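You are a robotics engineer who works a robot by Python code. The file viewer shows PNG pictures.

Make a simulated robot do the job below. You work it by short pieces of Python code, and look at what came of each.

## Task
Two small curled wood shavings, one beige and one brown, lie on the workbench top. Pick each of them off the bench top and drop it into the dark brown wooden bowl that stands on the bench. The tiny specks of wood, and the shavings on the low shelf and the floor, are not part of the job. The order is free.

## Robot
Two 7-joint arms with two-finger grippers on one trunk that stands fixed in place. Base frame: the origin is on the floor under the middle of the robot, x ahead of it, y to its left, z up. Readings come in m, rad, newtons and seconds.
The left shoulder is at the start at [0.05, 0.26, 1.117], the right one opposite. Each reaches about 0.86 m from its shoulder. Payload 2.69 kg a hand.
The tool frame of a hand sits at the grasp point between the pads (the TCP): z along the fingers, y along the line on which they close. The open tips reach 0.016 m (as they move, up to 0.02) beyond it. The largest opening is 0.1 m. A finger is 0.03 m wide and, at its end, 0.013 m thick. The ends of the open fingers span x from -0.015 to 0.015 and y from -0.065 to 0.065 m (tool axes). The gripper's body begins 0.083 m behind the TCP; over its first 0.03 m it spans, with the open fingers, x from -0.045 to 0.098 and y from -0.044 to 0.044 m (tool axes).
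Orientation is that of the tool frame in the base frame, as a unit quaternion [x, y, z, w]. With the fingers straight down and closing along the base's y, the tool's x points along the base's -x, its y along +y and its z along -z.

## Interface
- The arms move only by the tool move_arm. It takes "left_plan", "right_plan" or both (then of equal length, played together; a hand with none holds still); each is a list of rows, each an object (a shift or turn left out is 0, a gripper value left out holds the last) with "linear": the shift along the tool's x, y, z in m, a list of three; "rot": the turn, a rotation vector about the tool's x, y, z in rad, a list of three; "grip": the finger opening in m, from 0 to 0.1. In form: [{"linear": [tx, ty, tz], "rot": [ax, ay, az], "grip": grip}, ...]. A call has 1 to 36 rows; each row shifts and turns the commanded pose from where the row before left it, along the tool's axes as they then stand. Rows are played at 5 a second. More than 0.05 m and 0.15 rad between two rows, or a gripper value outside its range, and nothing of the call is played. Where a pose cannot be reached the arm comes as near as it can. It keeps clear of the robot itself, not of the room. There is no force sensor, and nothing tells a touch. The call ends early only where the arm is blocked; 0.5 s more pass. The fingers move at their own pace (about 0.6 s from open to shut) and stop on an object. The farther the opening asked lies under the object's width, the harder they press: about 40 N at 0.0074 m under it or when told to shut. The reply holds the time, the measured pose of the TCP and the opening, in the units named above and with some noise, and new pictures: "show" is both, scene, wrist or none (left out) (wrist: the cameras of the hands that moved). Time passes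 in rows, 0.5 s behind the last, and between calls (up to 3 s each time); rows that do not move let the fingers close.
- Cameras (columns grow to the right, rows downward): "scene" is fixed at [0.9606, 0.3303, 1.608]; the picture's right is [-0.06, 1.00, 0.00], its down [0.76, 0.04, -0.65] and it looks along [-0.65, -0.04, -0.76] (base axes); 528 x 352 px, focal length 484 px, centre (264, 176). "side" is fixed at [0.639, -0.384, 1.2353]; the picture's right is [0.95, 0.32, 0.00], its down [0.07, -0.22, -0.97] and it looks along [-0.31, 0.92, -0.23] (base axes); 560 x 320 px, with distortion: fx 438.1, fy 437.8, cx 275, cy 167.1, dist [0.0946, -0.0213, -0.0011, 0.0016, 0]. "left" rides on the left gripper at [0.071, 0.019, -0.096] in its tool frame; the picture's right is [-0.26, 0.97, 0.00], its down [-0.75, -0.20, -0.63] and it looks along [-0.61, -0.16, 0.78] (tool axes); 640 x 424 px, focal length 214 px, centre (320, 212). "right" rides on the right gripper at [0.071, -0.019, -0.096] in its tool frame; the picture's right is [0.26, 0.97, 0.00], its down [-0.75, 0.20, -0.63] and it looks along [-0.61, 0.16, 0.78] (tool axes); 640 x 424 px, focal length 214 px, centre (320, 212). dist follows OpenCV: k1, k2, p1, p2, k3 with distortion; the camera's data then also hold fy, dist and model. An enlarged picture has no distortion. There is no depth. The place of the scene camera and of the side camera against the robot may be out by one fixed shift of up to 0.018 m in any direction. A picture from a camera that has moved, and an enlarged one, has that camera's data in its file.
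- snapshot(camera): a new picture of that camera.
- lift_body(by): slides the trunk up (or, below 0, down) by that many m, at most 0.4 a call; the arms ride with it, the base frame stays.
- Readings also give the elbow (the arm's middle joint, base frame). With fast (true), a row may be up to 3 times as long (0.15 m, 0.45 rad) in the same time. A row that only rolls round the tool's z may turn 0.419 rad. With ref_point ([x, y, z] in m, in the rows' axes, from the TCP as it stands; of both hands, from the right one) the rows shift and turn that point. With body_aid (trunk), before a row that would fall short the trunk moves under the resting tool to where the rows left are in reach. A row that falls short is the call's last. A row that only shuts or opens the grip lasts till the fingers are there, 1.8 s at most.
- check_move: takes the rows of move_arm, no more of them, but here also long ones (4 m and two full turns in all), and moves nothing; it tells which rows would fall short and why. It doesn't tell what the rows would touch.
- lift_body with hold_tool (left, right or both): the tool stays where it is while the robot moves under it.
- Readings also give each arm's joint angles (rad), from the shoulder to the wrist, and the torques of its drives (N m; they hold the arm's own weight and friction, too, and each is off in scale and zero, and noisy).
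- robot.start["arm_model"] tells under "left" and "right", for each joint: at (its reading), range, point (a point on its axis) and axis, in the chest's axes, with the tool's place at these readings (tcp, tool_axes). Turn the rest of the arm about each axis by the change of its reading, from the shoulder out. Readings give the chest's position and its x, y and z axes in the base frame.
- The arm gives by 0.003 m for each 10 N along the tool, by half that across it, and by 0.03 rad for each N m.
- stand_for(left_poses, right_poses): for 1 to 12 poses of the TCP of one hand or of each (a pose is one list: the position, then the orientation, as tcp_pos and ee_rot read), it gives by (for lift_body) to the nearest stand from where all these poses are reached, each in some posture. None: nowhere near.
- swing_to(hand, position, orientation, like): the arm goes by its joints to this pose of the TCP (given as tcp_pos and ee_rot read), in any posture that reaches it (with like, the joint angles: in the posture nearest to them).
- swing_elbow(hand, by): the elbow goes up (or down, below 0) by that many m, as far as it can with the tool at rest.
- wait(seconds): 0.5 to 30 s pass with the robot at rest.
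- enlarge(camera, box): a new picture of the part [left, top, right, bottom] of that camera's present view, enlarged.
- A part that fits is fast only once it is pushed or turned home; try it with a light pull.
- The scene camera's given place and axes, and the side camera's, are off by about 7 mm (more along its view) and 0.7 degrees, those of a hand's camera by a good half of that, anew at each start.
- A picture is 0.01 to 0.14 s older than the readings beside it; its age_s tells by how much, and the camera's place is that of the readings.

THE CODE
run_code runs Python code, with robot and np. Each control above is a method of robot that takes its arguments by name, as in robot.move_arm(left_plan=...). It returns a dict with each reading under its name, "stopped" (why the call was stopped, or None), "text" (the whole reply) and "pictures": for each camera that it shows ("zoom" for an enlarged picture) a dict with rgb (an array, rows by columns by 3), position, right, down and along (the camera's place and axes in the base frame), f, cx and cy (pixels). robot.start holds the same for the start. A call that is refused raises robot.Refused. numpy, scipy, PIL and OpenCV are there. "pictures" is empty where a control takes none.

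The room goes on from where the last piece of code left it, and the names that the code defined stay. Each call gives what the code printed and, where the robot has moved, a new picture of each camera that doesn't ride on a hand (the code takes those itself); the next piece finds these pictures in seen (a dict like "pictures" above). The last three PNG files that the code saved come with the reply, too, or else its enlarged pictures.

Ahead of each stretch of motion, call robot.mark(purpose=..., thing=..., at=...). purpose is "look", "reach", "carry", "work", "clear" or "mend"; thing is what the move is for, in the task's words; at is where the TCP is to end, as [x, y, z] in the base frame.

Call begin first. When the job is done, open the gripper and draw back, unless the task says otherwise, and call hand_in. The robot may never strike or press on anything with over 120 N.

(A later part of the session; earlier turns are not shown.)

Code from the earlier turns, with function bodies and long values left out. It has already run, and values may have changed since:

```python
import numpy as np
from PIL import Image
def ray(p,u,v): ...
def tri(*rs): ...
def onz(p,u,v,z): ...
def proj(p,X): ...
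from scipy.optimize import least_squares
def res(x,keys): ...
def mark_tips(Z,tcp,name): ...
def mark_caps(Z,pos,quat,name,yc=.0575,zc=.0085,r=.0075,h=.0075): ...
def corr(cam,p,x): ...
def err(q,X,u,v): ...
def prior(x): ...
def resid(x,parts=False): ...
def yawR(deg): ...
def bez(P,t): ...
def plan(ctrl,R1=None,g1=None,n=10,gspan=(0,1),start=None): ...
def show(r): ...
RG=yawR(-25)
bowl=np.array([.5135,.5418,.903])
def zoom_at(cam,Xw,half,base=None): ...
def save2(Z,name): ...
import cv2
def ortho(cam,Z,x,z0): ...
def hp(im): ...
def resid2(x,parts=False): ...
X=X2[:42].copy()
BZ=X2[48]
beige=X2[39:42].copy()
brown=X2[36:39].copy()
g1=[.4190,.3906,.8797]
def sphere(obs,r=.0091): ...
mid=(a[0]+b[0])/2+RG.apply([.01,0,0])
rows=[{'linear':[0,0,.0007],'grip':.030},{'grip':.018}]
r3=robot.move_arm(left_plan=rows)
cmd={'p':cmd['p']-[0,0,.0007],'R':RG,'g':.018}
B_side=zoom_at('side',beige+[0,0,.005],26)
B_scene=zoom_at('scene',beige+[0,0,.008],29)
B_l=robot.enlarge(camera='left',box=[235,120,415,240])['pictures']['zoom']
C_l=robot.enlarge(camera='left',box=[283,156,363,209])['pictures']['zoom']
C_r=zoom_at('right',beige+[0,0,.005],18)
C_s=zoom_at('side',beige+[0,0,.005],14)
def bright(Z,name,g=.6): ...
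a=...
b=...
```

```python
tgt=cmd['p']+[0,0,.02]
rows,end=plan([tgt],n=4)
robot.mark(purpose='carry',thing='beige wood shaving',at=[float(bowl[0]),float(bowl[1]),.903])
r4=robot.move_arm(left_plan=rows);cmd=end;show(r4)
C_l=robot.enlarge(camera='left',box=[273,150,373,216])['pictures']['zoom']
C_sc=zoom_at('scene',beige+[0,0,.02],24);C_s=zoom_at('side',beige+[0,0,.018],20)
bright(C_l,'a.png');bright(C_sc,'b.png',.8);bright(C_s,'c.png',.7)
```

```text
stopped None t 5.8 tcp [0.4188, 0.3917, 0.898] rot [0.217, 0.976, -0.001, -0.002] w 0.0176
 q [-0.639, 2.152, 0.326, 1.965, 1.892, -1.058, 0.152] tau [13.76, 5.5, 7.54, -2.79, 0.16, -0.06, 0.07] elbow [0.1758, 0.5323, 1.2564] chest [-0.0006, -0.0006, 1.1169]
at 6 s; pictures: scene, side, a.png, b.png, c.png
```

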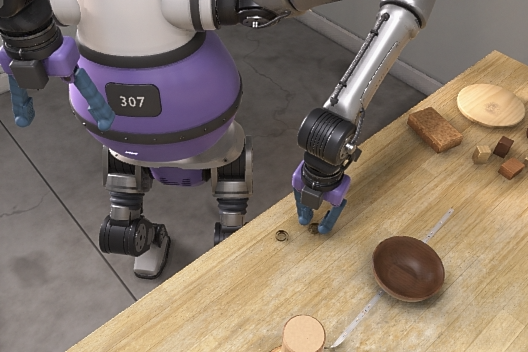

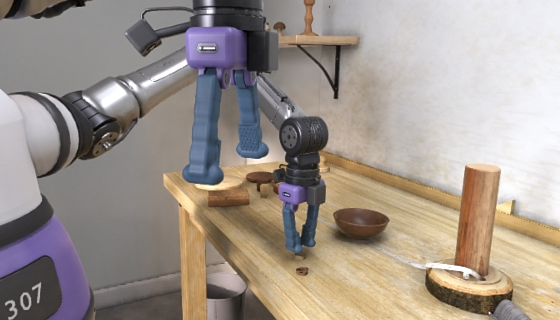

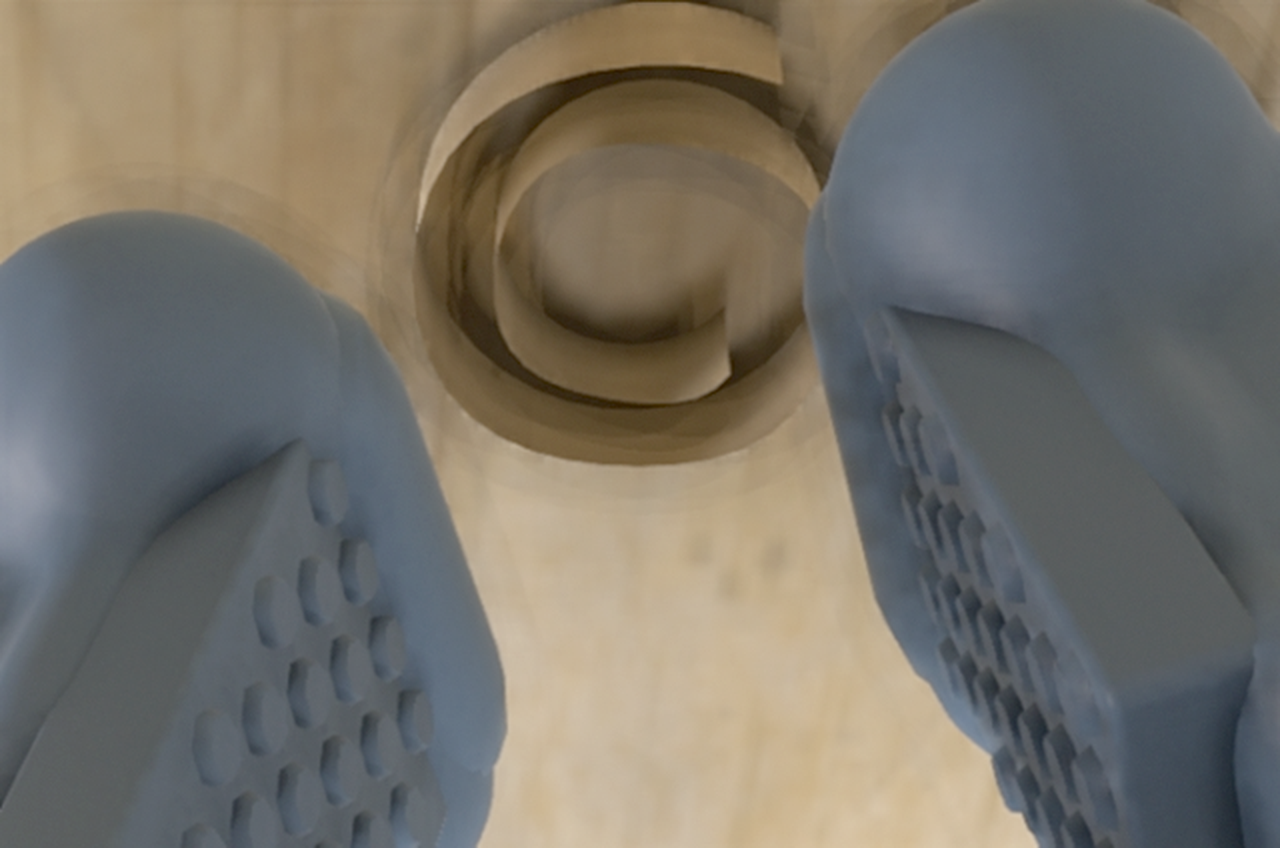

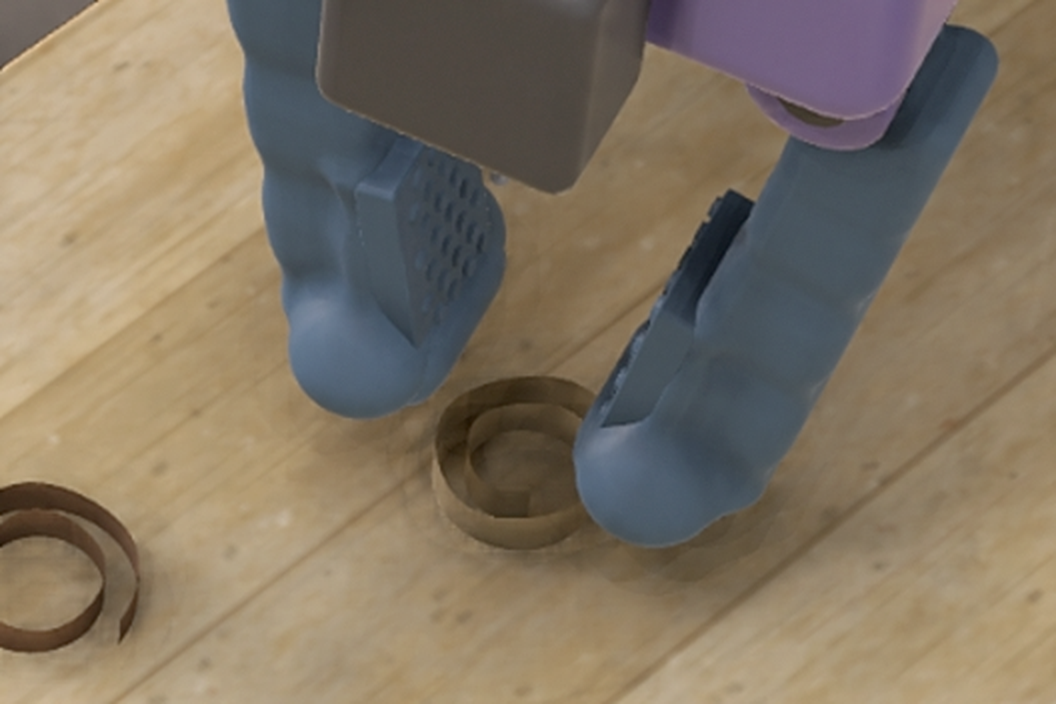

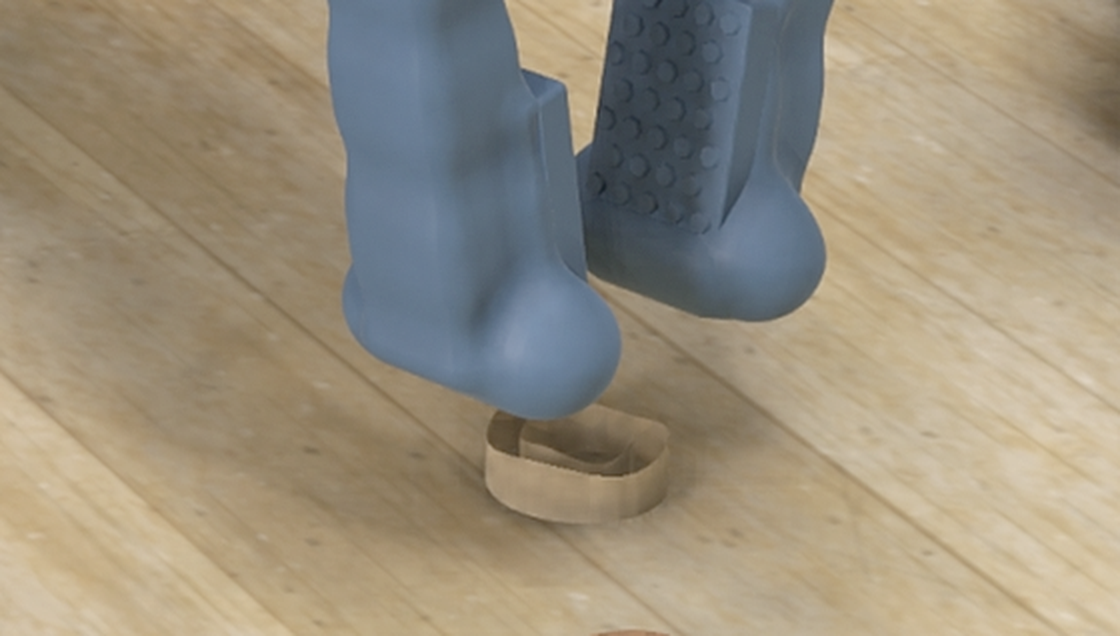

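```python
T1=robot.enlarge(camera='side',box=[230,125,280,165])['pictures']['zoom'];bright(T1,'a.png',.8)
T2=robot.enlarge(camera='scene',box=[80,95,130,140])['pictures']['zoom']
T3=robot.enlarge(camera='scene',box=[0,90,50,135])['pictures']['zoom'];bright(T3,'b.png',.6)
T4=robot.enlarge(camera='right',box=[395,175,475,265])['pictures']['zoom'];bright(T4,'c.png',.6)
```

```text
at 6 s; pictures: a.png, b.png, c.png
```

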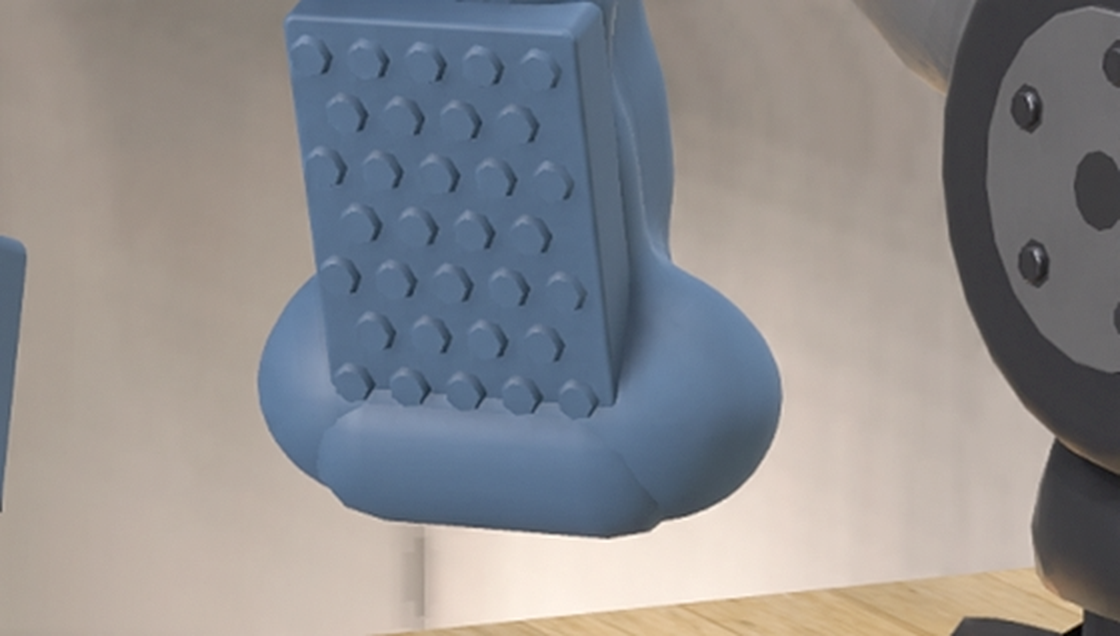

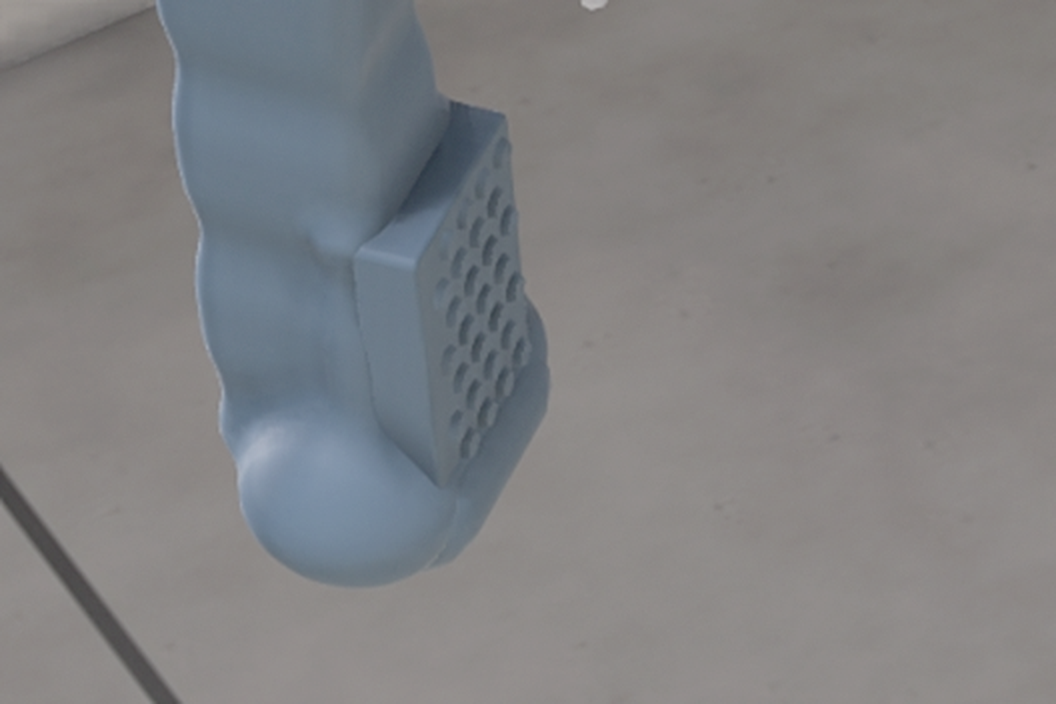

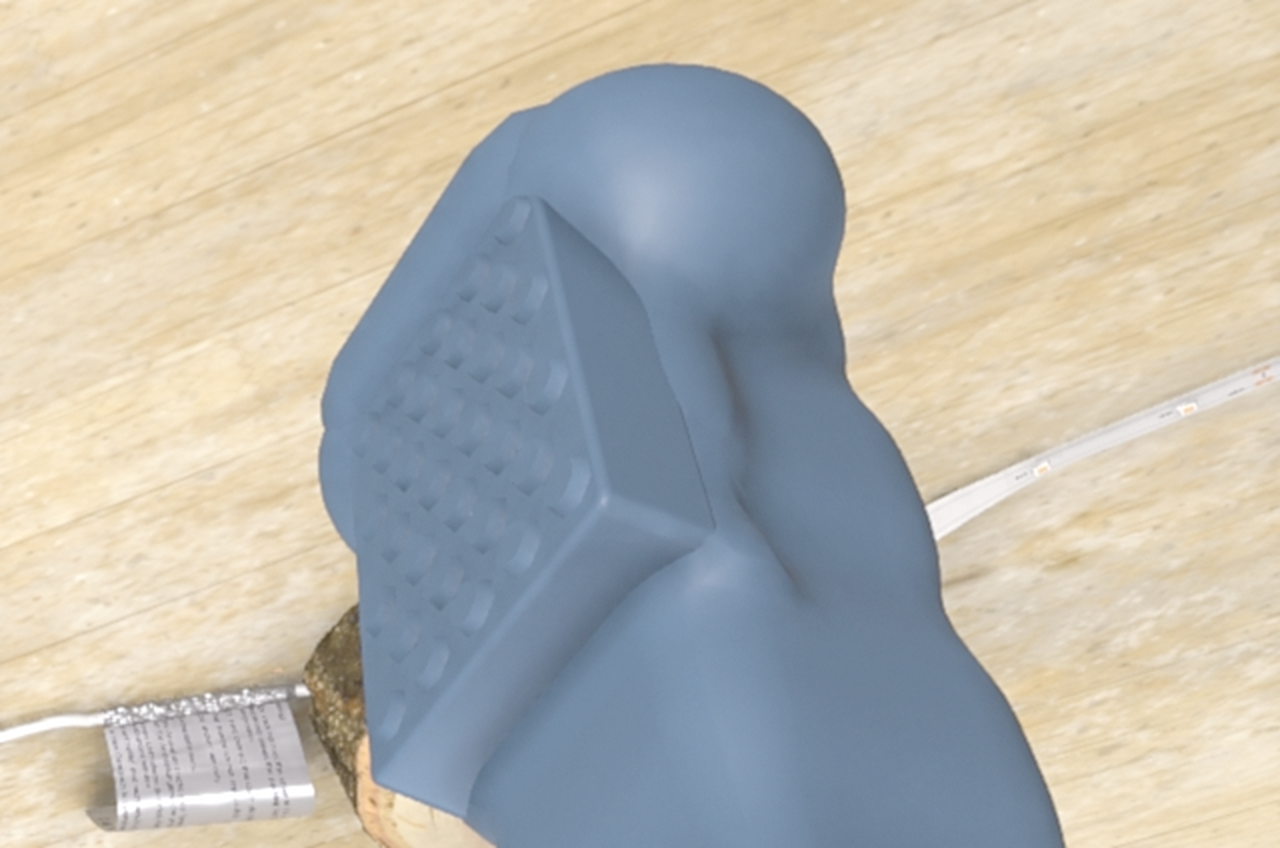

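```python
D_l=robot.enlarge(camera='left',box=[283,140,363,193])['pictures']['zoom']
def ortho_tool(cam,Z,c,R,z0,half=.025,s=.00005):
    q=corr(cam,Z,X);n=int(2*half/s);a,b=np.meshgrid(np.linspace(half,-half,n),np.linspace(-half,half,n),indexing='ij')
    P=np.array([c[0],c[1],z0])+a[...,None]*R.apply([1,0,0])+b[...,None]*R.apply([0,1,0])-q['position'];d=P@q['along']
    u=q['cx']+q['f']*(P@q['right'])/d-.5;v=q['cy']+q['f']*(P@q['down'])/d-.5
    im=cv2.remap(Z['rgb'],u.astype('f4'),v.astype('f4'),cv2.INTER_CUBIC);im=(255*(im/255.)**.7).astype('u1').copy()
    for k in range(0,n,100):
        im[k,::4]=(255,0,0);im[::4,k]=(255,0,0)
    return im
Image.fromarray(np.hstack([ortho_tool('left',D_l,beige,RG,BZ+.0065,.02),ortho_tool('scene',C_sc,beige,RG,BZ+.0065,.02)])).save('a.png')
E_s=zoom_at('side',beige+[0,0,.0],9);bright(E_s,'b.png',.8)
E_b=zoom_at('side',brown+[0,0,.0],9);bright(E_b,'c.png',.8)
print(E_s['f'],E_b['f'],beige,brown)
```

```text
6724.6 6724.6 [0.4188 0.3898 0.8626] [0.4396 0.3306 0.8622]
at 6 s; pictures: a.png, b.png, c.png
```

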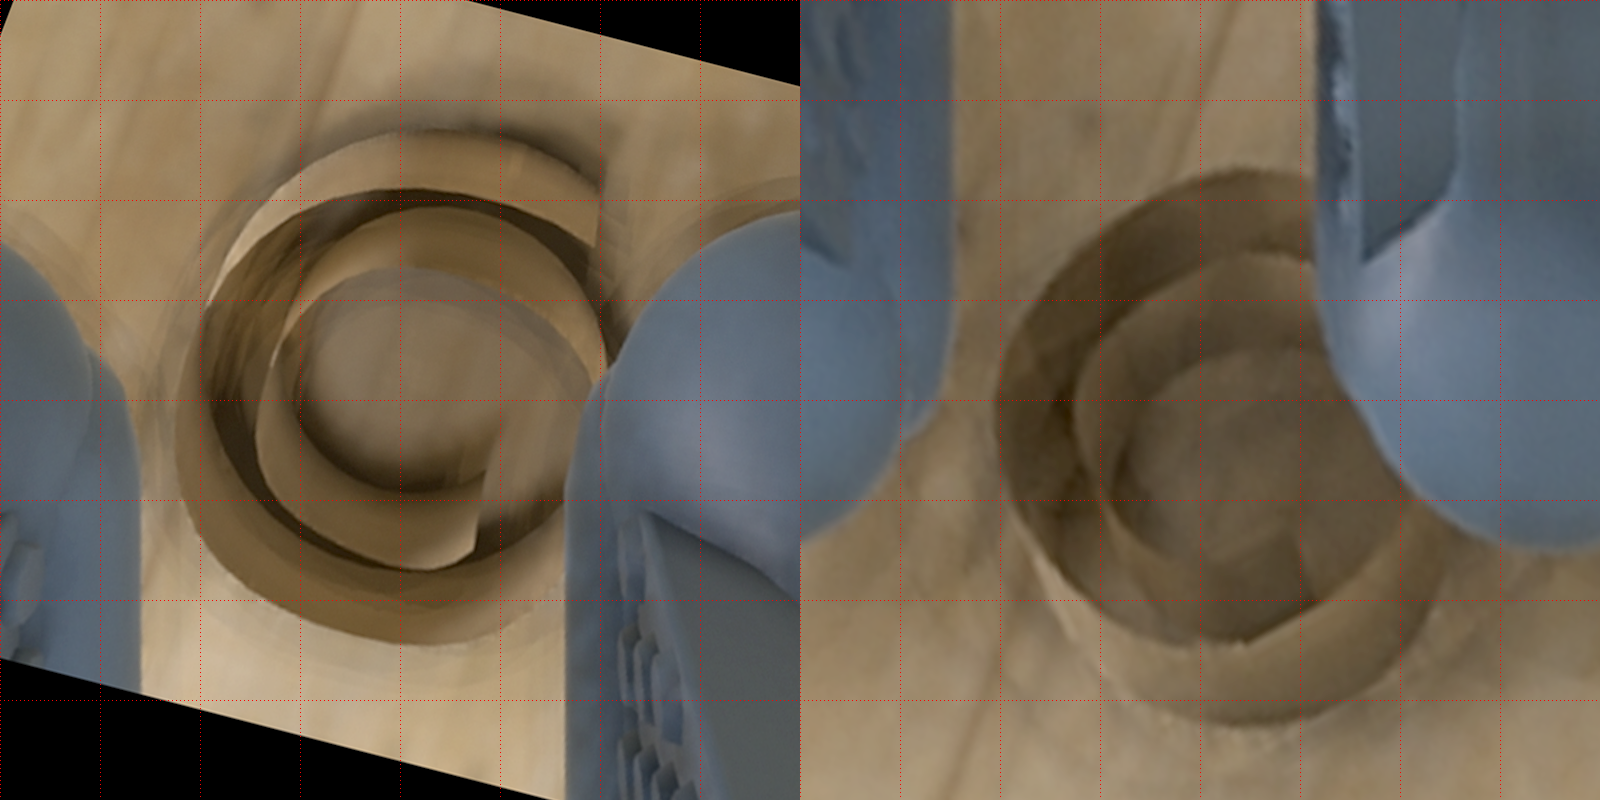

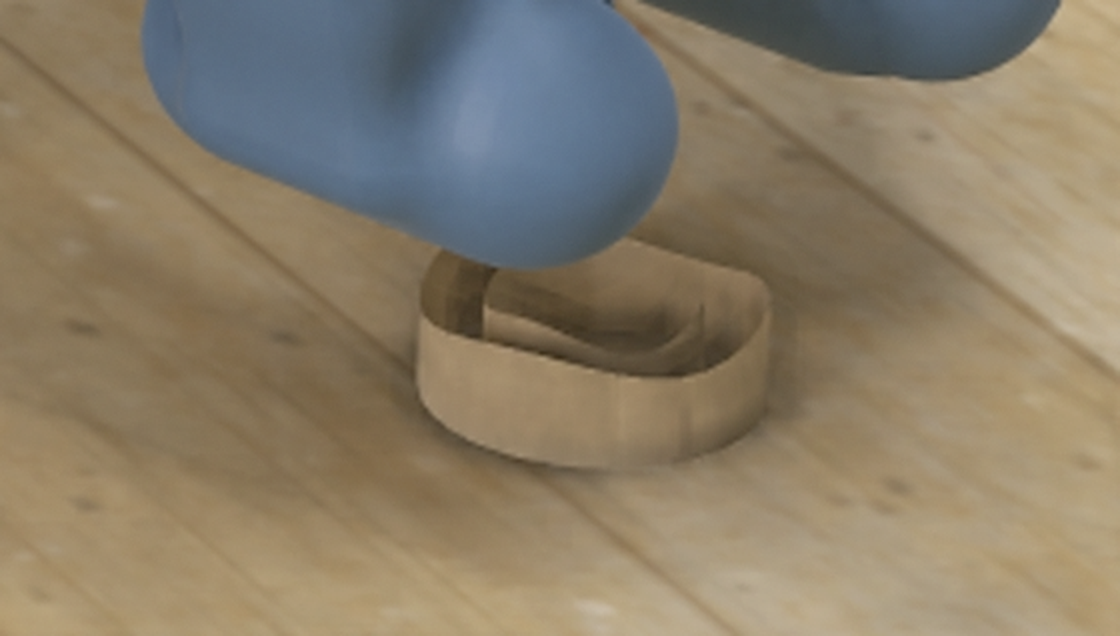

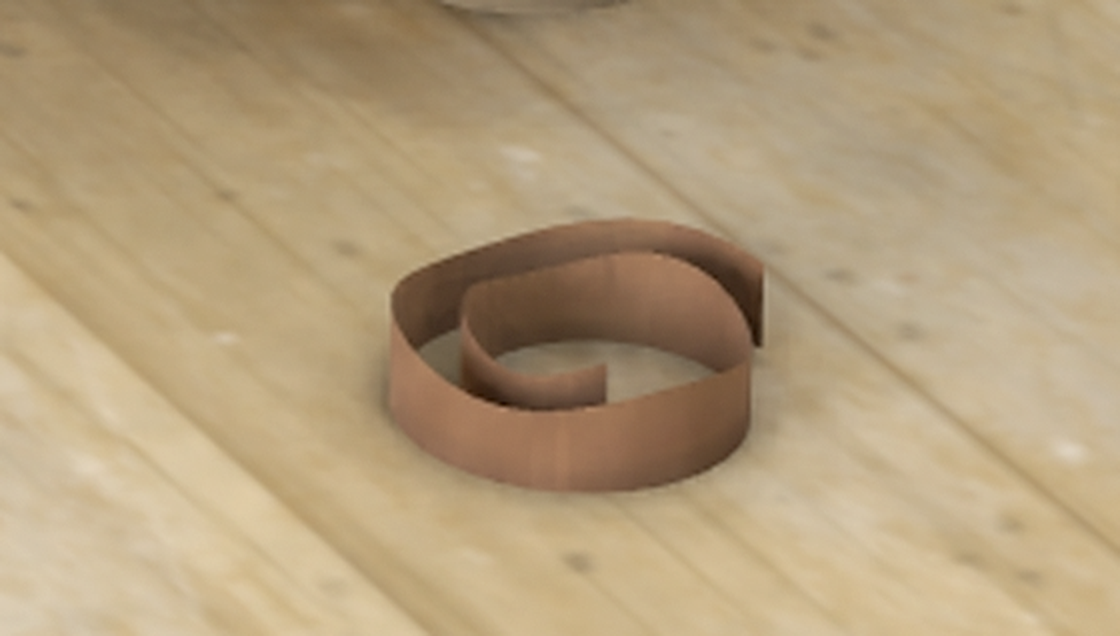

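```python
g1=[.4190,.3910,.8772]
rows,end=plan([g1],None,.034,n=5,gspan=(0,.2))
robot.mark(purpose='mend',thing='beige wood shaving',at=g1)
r5=robot.move_arm(left_plan=rows);cmd=end;show(r5)
B_side=zoom_at('side',beige+[0,0,.005],26);B_scene=zoom_at('scene',beige+[0,0,.008],29)
B_l=robot.enlarge(camera='left',box=[235,120,415,240])['pictures']['zoom']
save2(B_side,'a.png');save2(B_scene,'b.png');save2(B_l,'c.png')
```

```text
stopped None t 7.1 tcp [0.4179, 0.3918, 0.8796] rot [0.217, 0.976, 0.001, -0.002] w 0.0338
 q [-0.691, 2.157, 0.321, 1.962, 1.862, -1.011, 0.166] tau [11.72, 5.26, 7.03, -2.71, -0.06, 0.64, 0.01] elbow [0.184, 0.5309, 1.2503] chest [-0.0003, 0.0006, 1.1173]
at 7 s; pictures: scene, side, a.png, b.png, c.png
```

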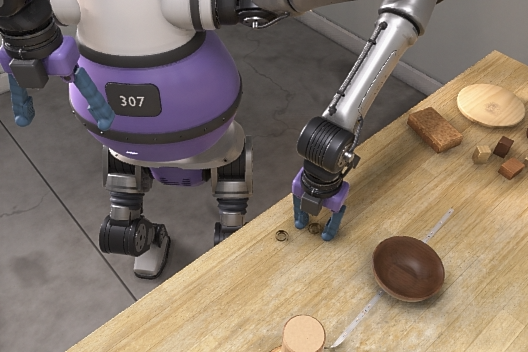

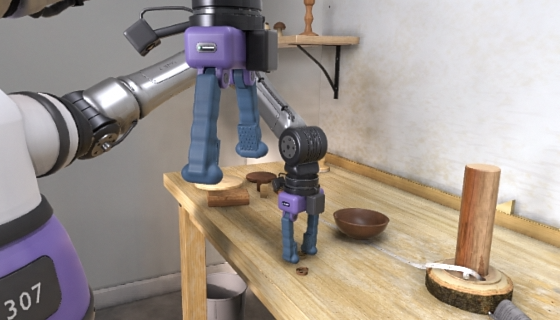

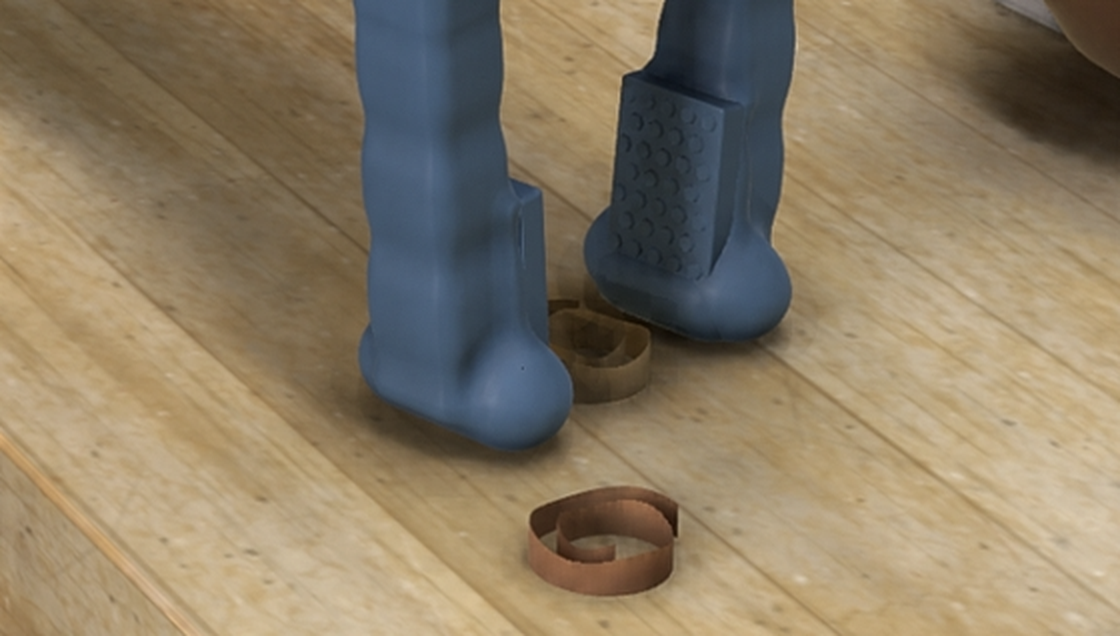

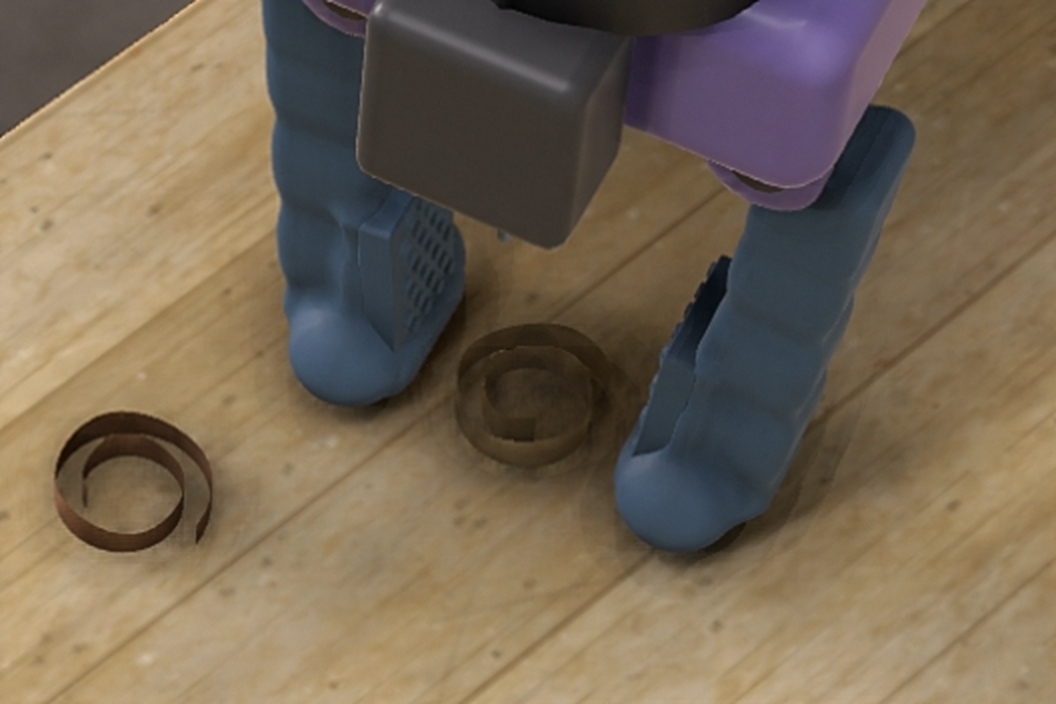

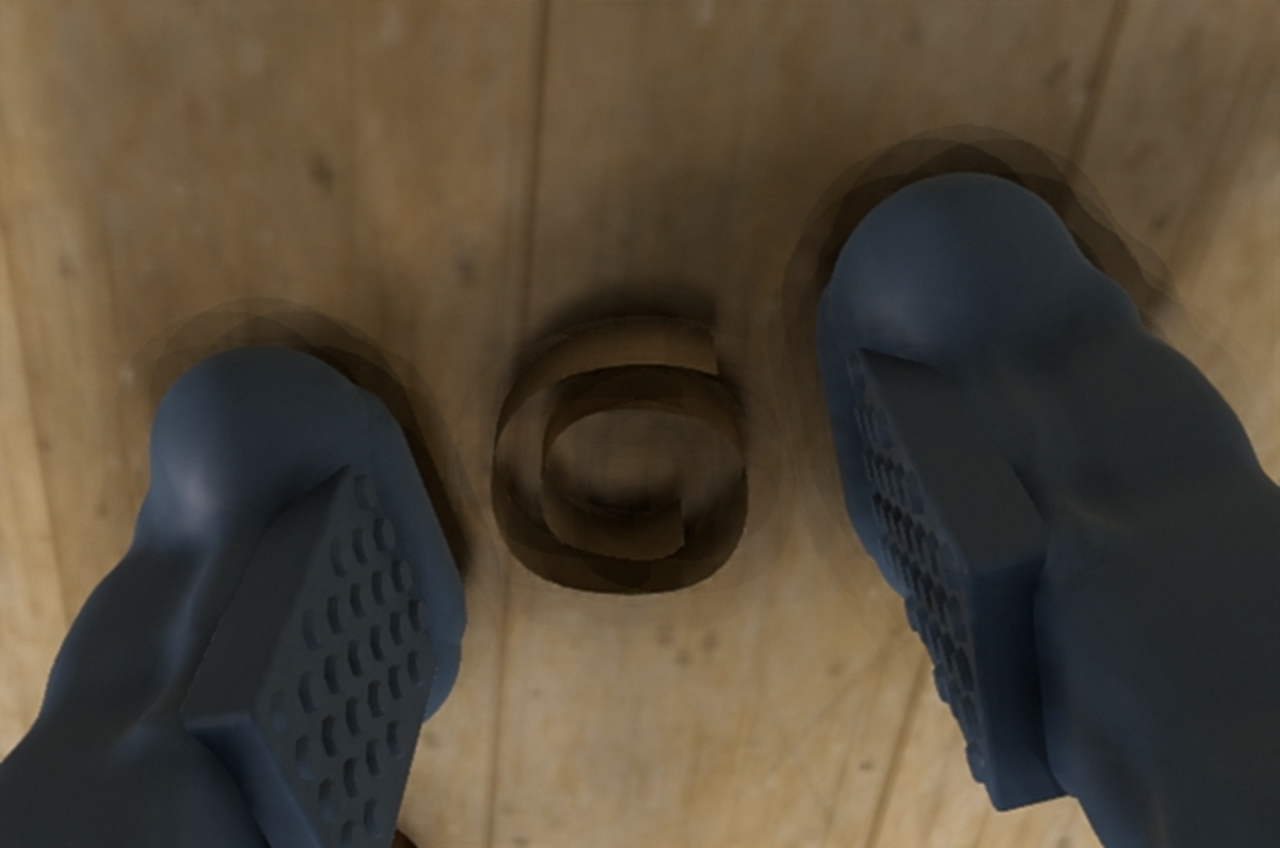

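```python
a=sphere([('side',B_side,[(573,398),(558,434),(520,449),(486,440),(561,363)]),('scene',B_scene,[(289,349),(307,390),(349,406),(380,400)])])
b=sphere([('side',B_side,[(792,291),(778,326),(744,340),(779,257)]),('scene',B_scene,[(614,491),(633,535),(676,552),(713,540),(622,461)])])
print(a,b,'clearance',a[0][2]-.0091-BZ,b[0][2]-.0091-BZ,np.linalg.norm(a[0]-b[0])-.0182)
mid=(a[0]+b[0])/2+RG.apply([.01,0,0]);print('mid',mid,'shaving in tool',RG.inv().apply(beige-mid))
```

```text
(array([0.4167, 0.3624, 0.8683]), np.float64(0.3043077891178003)) (array([0.4397, 0.4119, 0.8681]), np.float64(0.25741154631242597)) clearance -0.00029657295838314557 -0.0005000386028691794 0.03643426727652747
mid [0.4191 0.3914 0.8682] shaving in tool [-0.0003 -0.0016  0.0056]
at 7 s; pictures: none, as the robot has not moved
```

```python
robot.mark(purpose='mend',thing='beige wood shaving',at=[.4187,.3904,.8767])
rows=[{'linear':[0,-.0007,.0002],'grip':.028},{'linear':[0,0,.0003],'grip':.0235},{'grip':.020}]
r6=robot.move_arm(left_plan=rows);cmd={'p':cmd['p']+RG.apply([0,-.0007,.0005]),'R':RG,'g':.020};show(r6)
C_l=robot.enlarge(camera='left',box=[273,150,373,216])['pictures']['zoom']
B_side=zoom_at('side',beige+[0,0,.005],26);B_scene=zoom_at('scene',beige+[0,0,.008],29)
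bright(C_l,'a.png');bright(B_side,'b.png',.8);bright(B_scene,'c.png',.8)
```

```text
stopped None t 8.6 tcp [0.4198, 0.3909, 0.8777] rot [0.217, 0.976, 0.001, -0.001] w 0.0201
 q [-0.693, 2.161, 0.323, 1.965, 1.859, -1.007, 0.169] tau [12.36, 5.25, 6.18, -2.78, -0.35, 0.16, 0.09] elbow [0.1839, 0.5308, 1.2499] chest [0.0001, 0.0006, 1.1171]
at 9 s; pictures: scene, side, a.png, b.png, c.png
```

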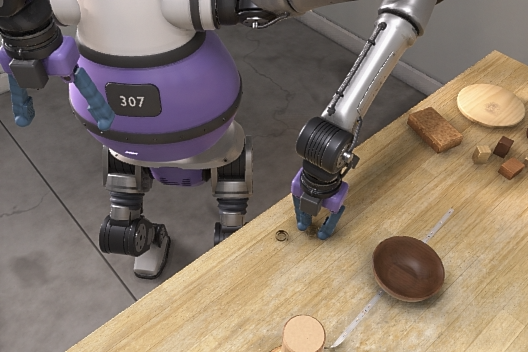

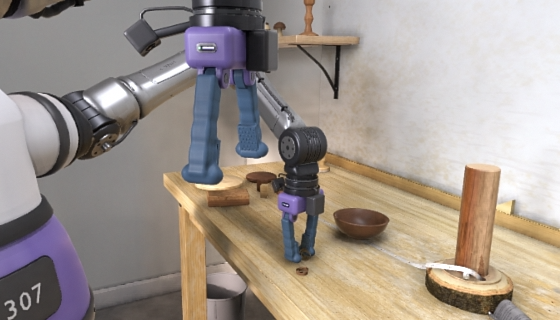

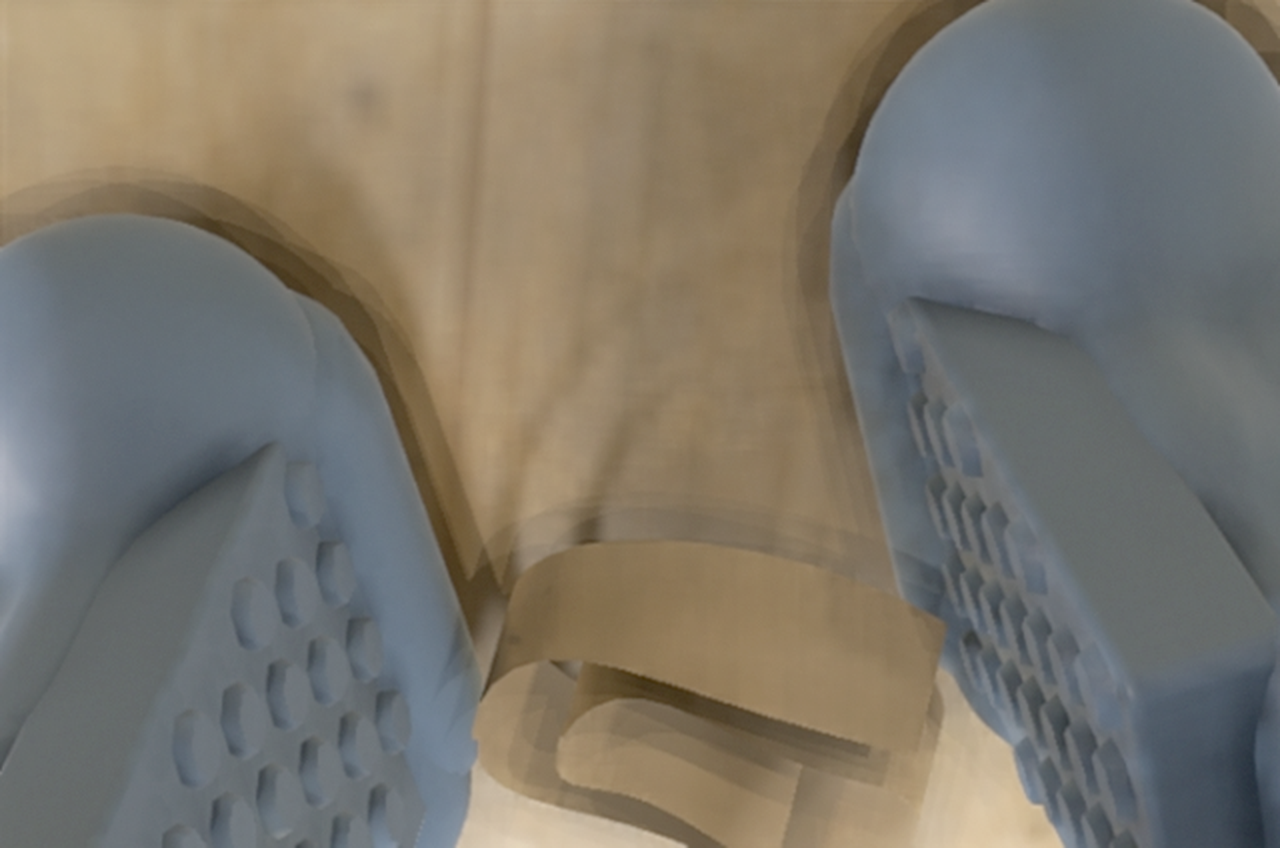

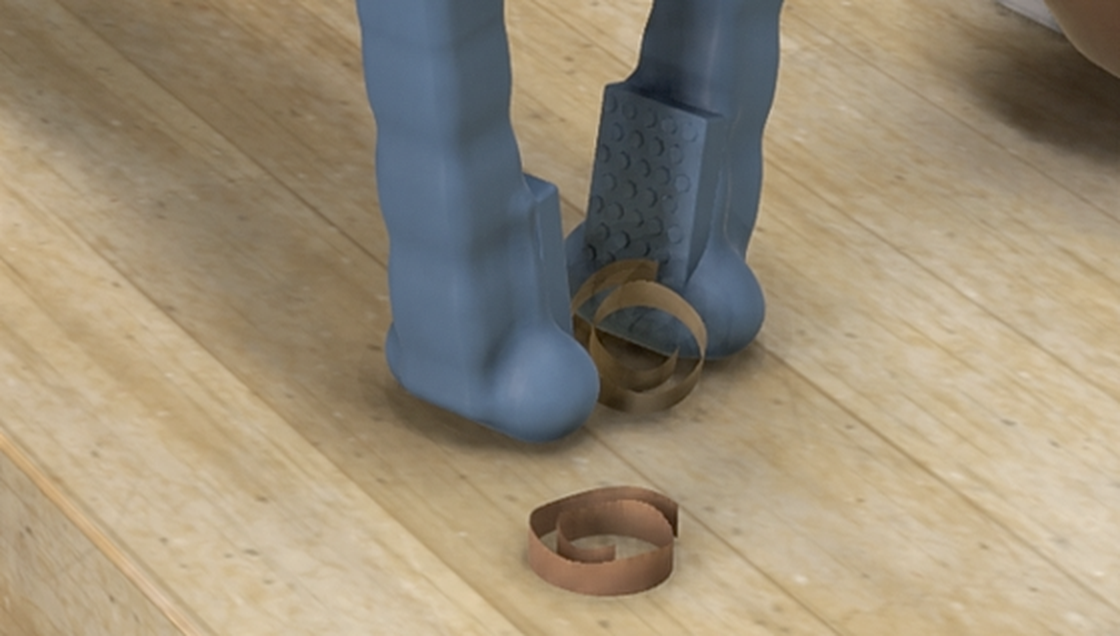

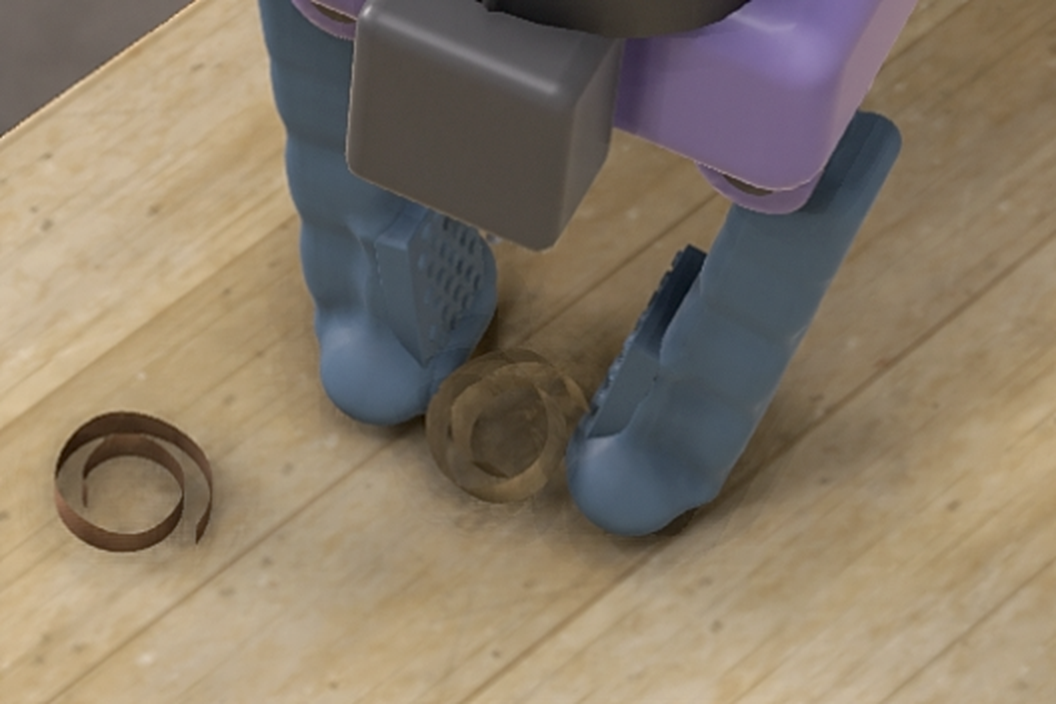

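```python
C_l=robot.enlarge(camera='left',box=[273,170,373,236])['pictures']['zoom']
cb=beige+RG.apply([-.008,0,-.005])
C_s=zoom_at('side',cb,14);C_sc=zoom_at('scene',cb,16)
bright(C_l,'a.png');bright(C_s,'b.png',.7);bright(C_sc,'c.png',.7)
```

```text
at 9 s; pictures: a.png, b.png, c.png
```

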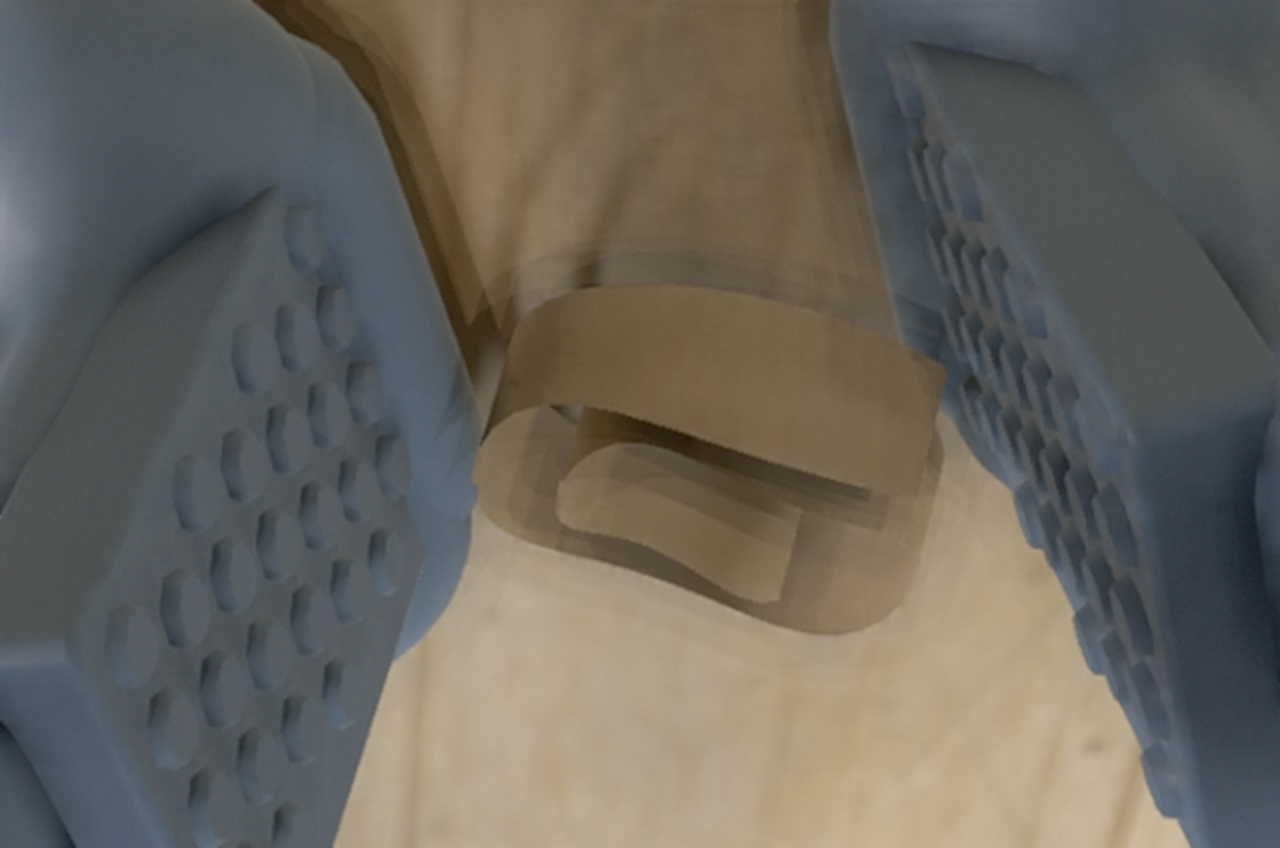

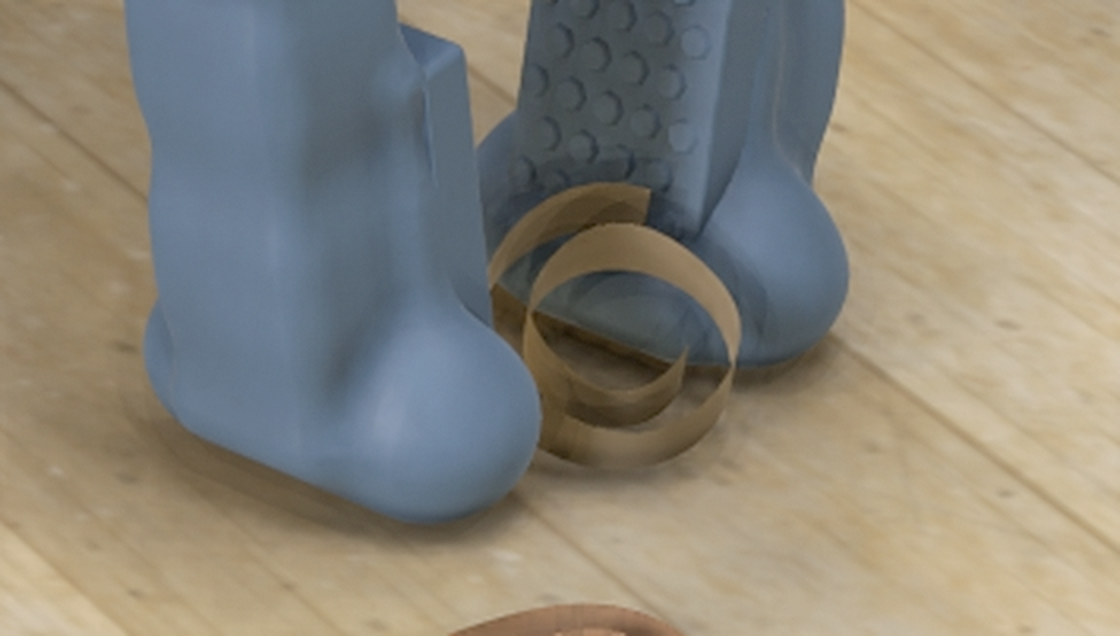

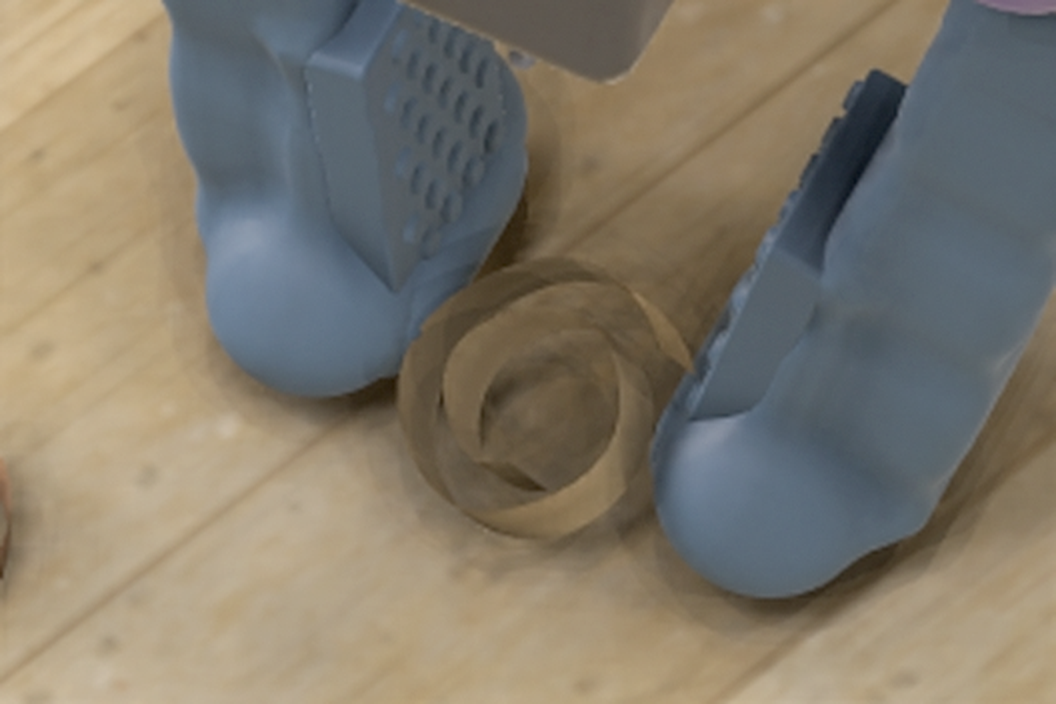

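```python
ql,qs,qc=corr('left',C_l,X),corr('side',C_s,X),corr('scene',C_sc,X)
a=sphere([('side',B_side,[(599,388),(585,426),(547,442),(512,432),(587,353)]),('scene',B_scene,[(321,366),(339,408),(380,424),(412,417)])])
b=sphere([('side',B_side,[(765,309),(751,344),(717,358),(752,275)]),('scene',B_scene,[(567,475),(586,519),(628,536),(665,524),(575,445)])])
mid=(a[0]+b[0])/2+RG.apply([.01,0,0]);print(a,b,mid,a[0][2]-.0091-BZ,b[0][2]-.0091-BZ)
def rel(P):
    t=RG.inv().apply(P-mid);return np.round([t[0]*1e3,t[1]*1e3,(P[2]-BZ)*1e3],1)
for n,l,s in (('outer bottom',(945,370),(650,190)),('outer top',(917,497),(646,222)),('inner bottom',(801,511),(687,345)),('inner top',(780,598),(680,385))):
    P,e=tri(ray(ql,l[0]/2,l[1]/2),ray(qs,s[0]/2,s[1]/2));print(n,rel(P),np.round(e,4),proj(qc,P)*2)
```

```text
(array([0.4195, 0.3673, 0.8679]), np.float64(0.24286109306068004)) (array([0.4369, 0.4049, 0.8675]), np.float64(0.2670726532543191)) [0.4191 0.3903 0.8677] -0.0007218650822480299 -0.0010413384447638396
outer bottom [-4.6 11.7 15.8] [0.0018 0.0018] [700.5762 343.2548]
outer top [-9.1  8.2 16.2] [0.0001 0.0001] [638.8934 362.9197]
inner bottom [-16.3   3.2   8.1] [0.0015 0.0015] [540.7403 456.8449]
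inner top [-20.3  -0.1   7.6] [0.0002 0.0002] [484.0715 479.1516]
at 9 s; pictures: none, as the robot has not moved
```

```python
for n,l,s in (('outer bottom',(945,370),(646,222)),('outer top',(917,497),(650,190)),('inner bottom',(801,511),(680,385)),('inner top',(780,598),(687,345))):
    P,e=tri(ray(ql,l[0]/2,l[1]/2),ray(qs,s[0]/2,s[1]/2));print(n,rel(P),np.round(e,4),proj(qc,P)*2)
```

```text
outer bottom [-5.5 11.2 13.6] [0.0011 0.0011] [687.4777 363.8119]
outer top [-8.1  8.8 18.3] [0.0008 0.0008] [652.7816 342.5684]
inner bottom [-17.5   2.3   5.5] [0.0006 0.0006] [522.5917 480.4074]
inner top [-19.    0.8  10.1] [0.0008 0.0008] [502.877  455.7734]
at 9 s; pictures: none, as the robot has not moved
```

```python
tgt=cmd['p']+[0,0,.004]
robot.mark(purpose='mend',thing='beige wood shaving',at=tgt.tolist())
rows=[{'linear':[0,0,-.002],'grip':.028},{'linear':[0,0,-.002],'grip':.036}]
r7=robot.move_arm(left_plan=rows);cmd={'p':tgt,'R':RG,'g':.036};show(r7)
C_l=robot.enlarge(camera='left',box=[263,155,383,235])['pictures']['zoom']
B_side=zoom_at('side',beige+[0,0,.005],26);B_scene=zoom_at('scene',beige+[0,0,.008],29)
bright(C_l,'a.png');bright(B_side,'b.png',.8);bright(B_scene,'c.png',.8)
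```

```text
stopped None t 9.7 tcp [0.4181, 0.3918, 0.8818] rot [0.217, 0.976, 0.001, -0.001] w 0.0359
 q [-0.681, 2.157, 0.321, 1.969, 1.862, -1.016, 0.169] tau [14.19, 5.17, 7.49, -2.53, 0.1, -0.03, 0.01] elbow [0.1801, 0.5311, 1.2517] chest [0.0008, 0.0005, 1.1161]
at 10 s; pictures: scene, side, a.png, b.png, c.png
```

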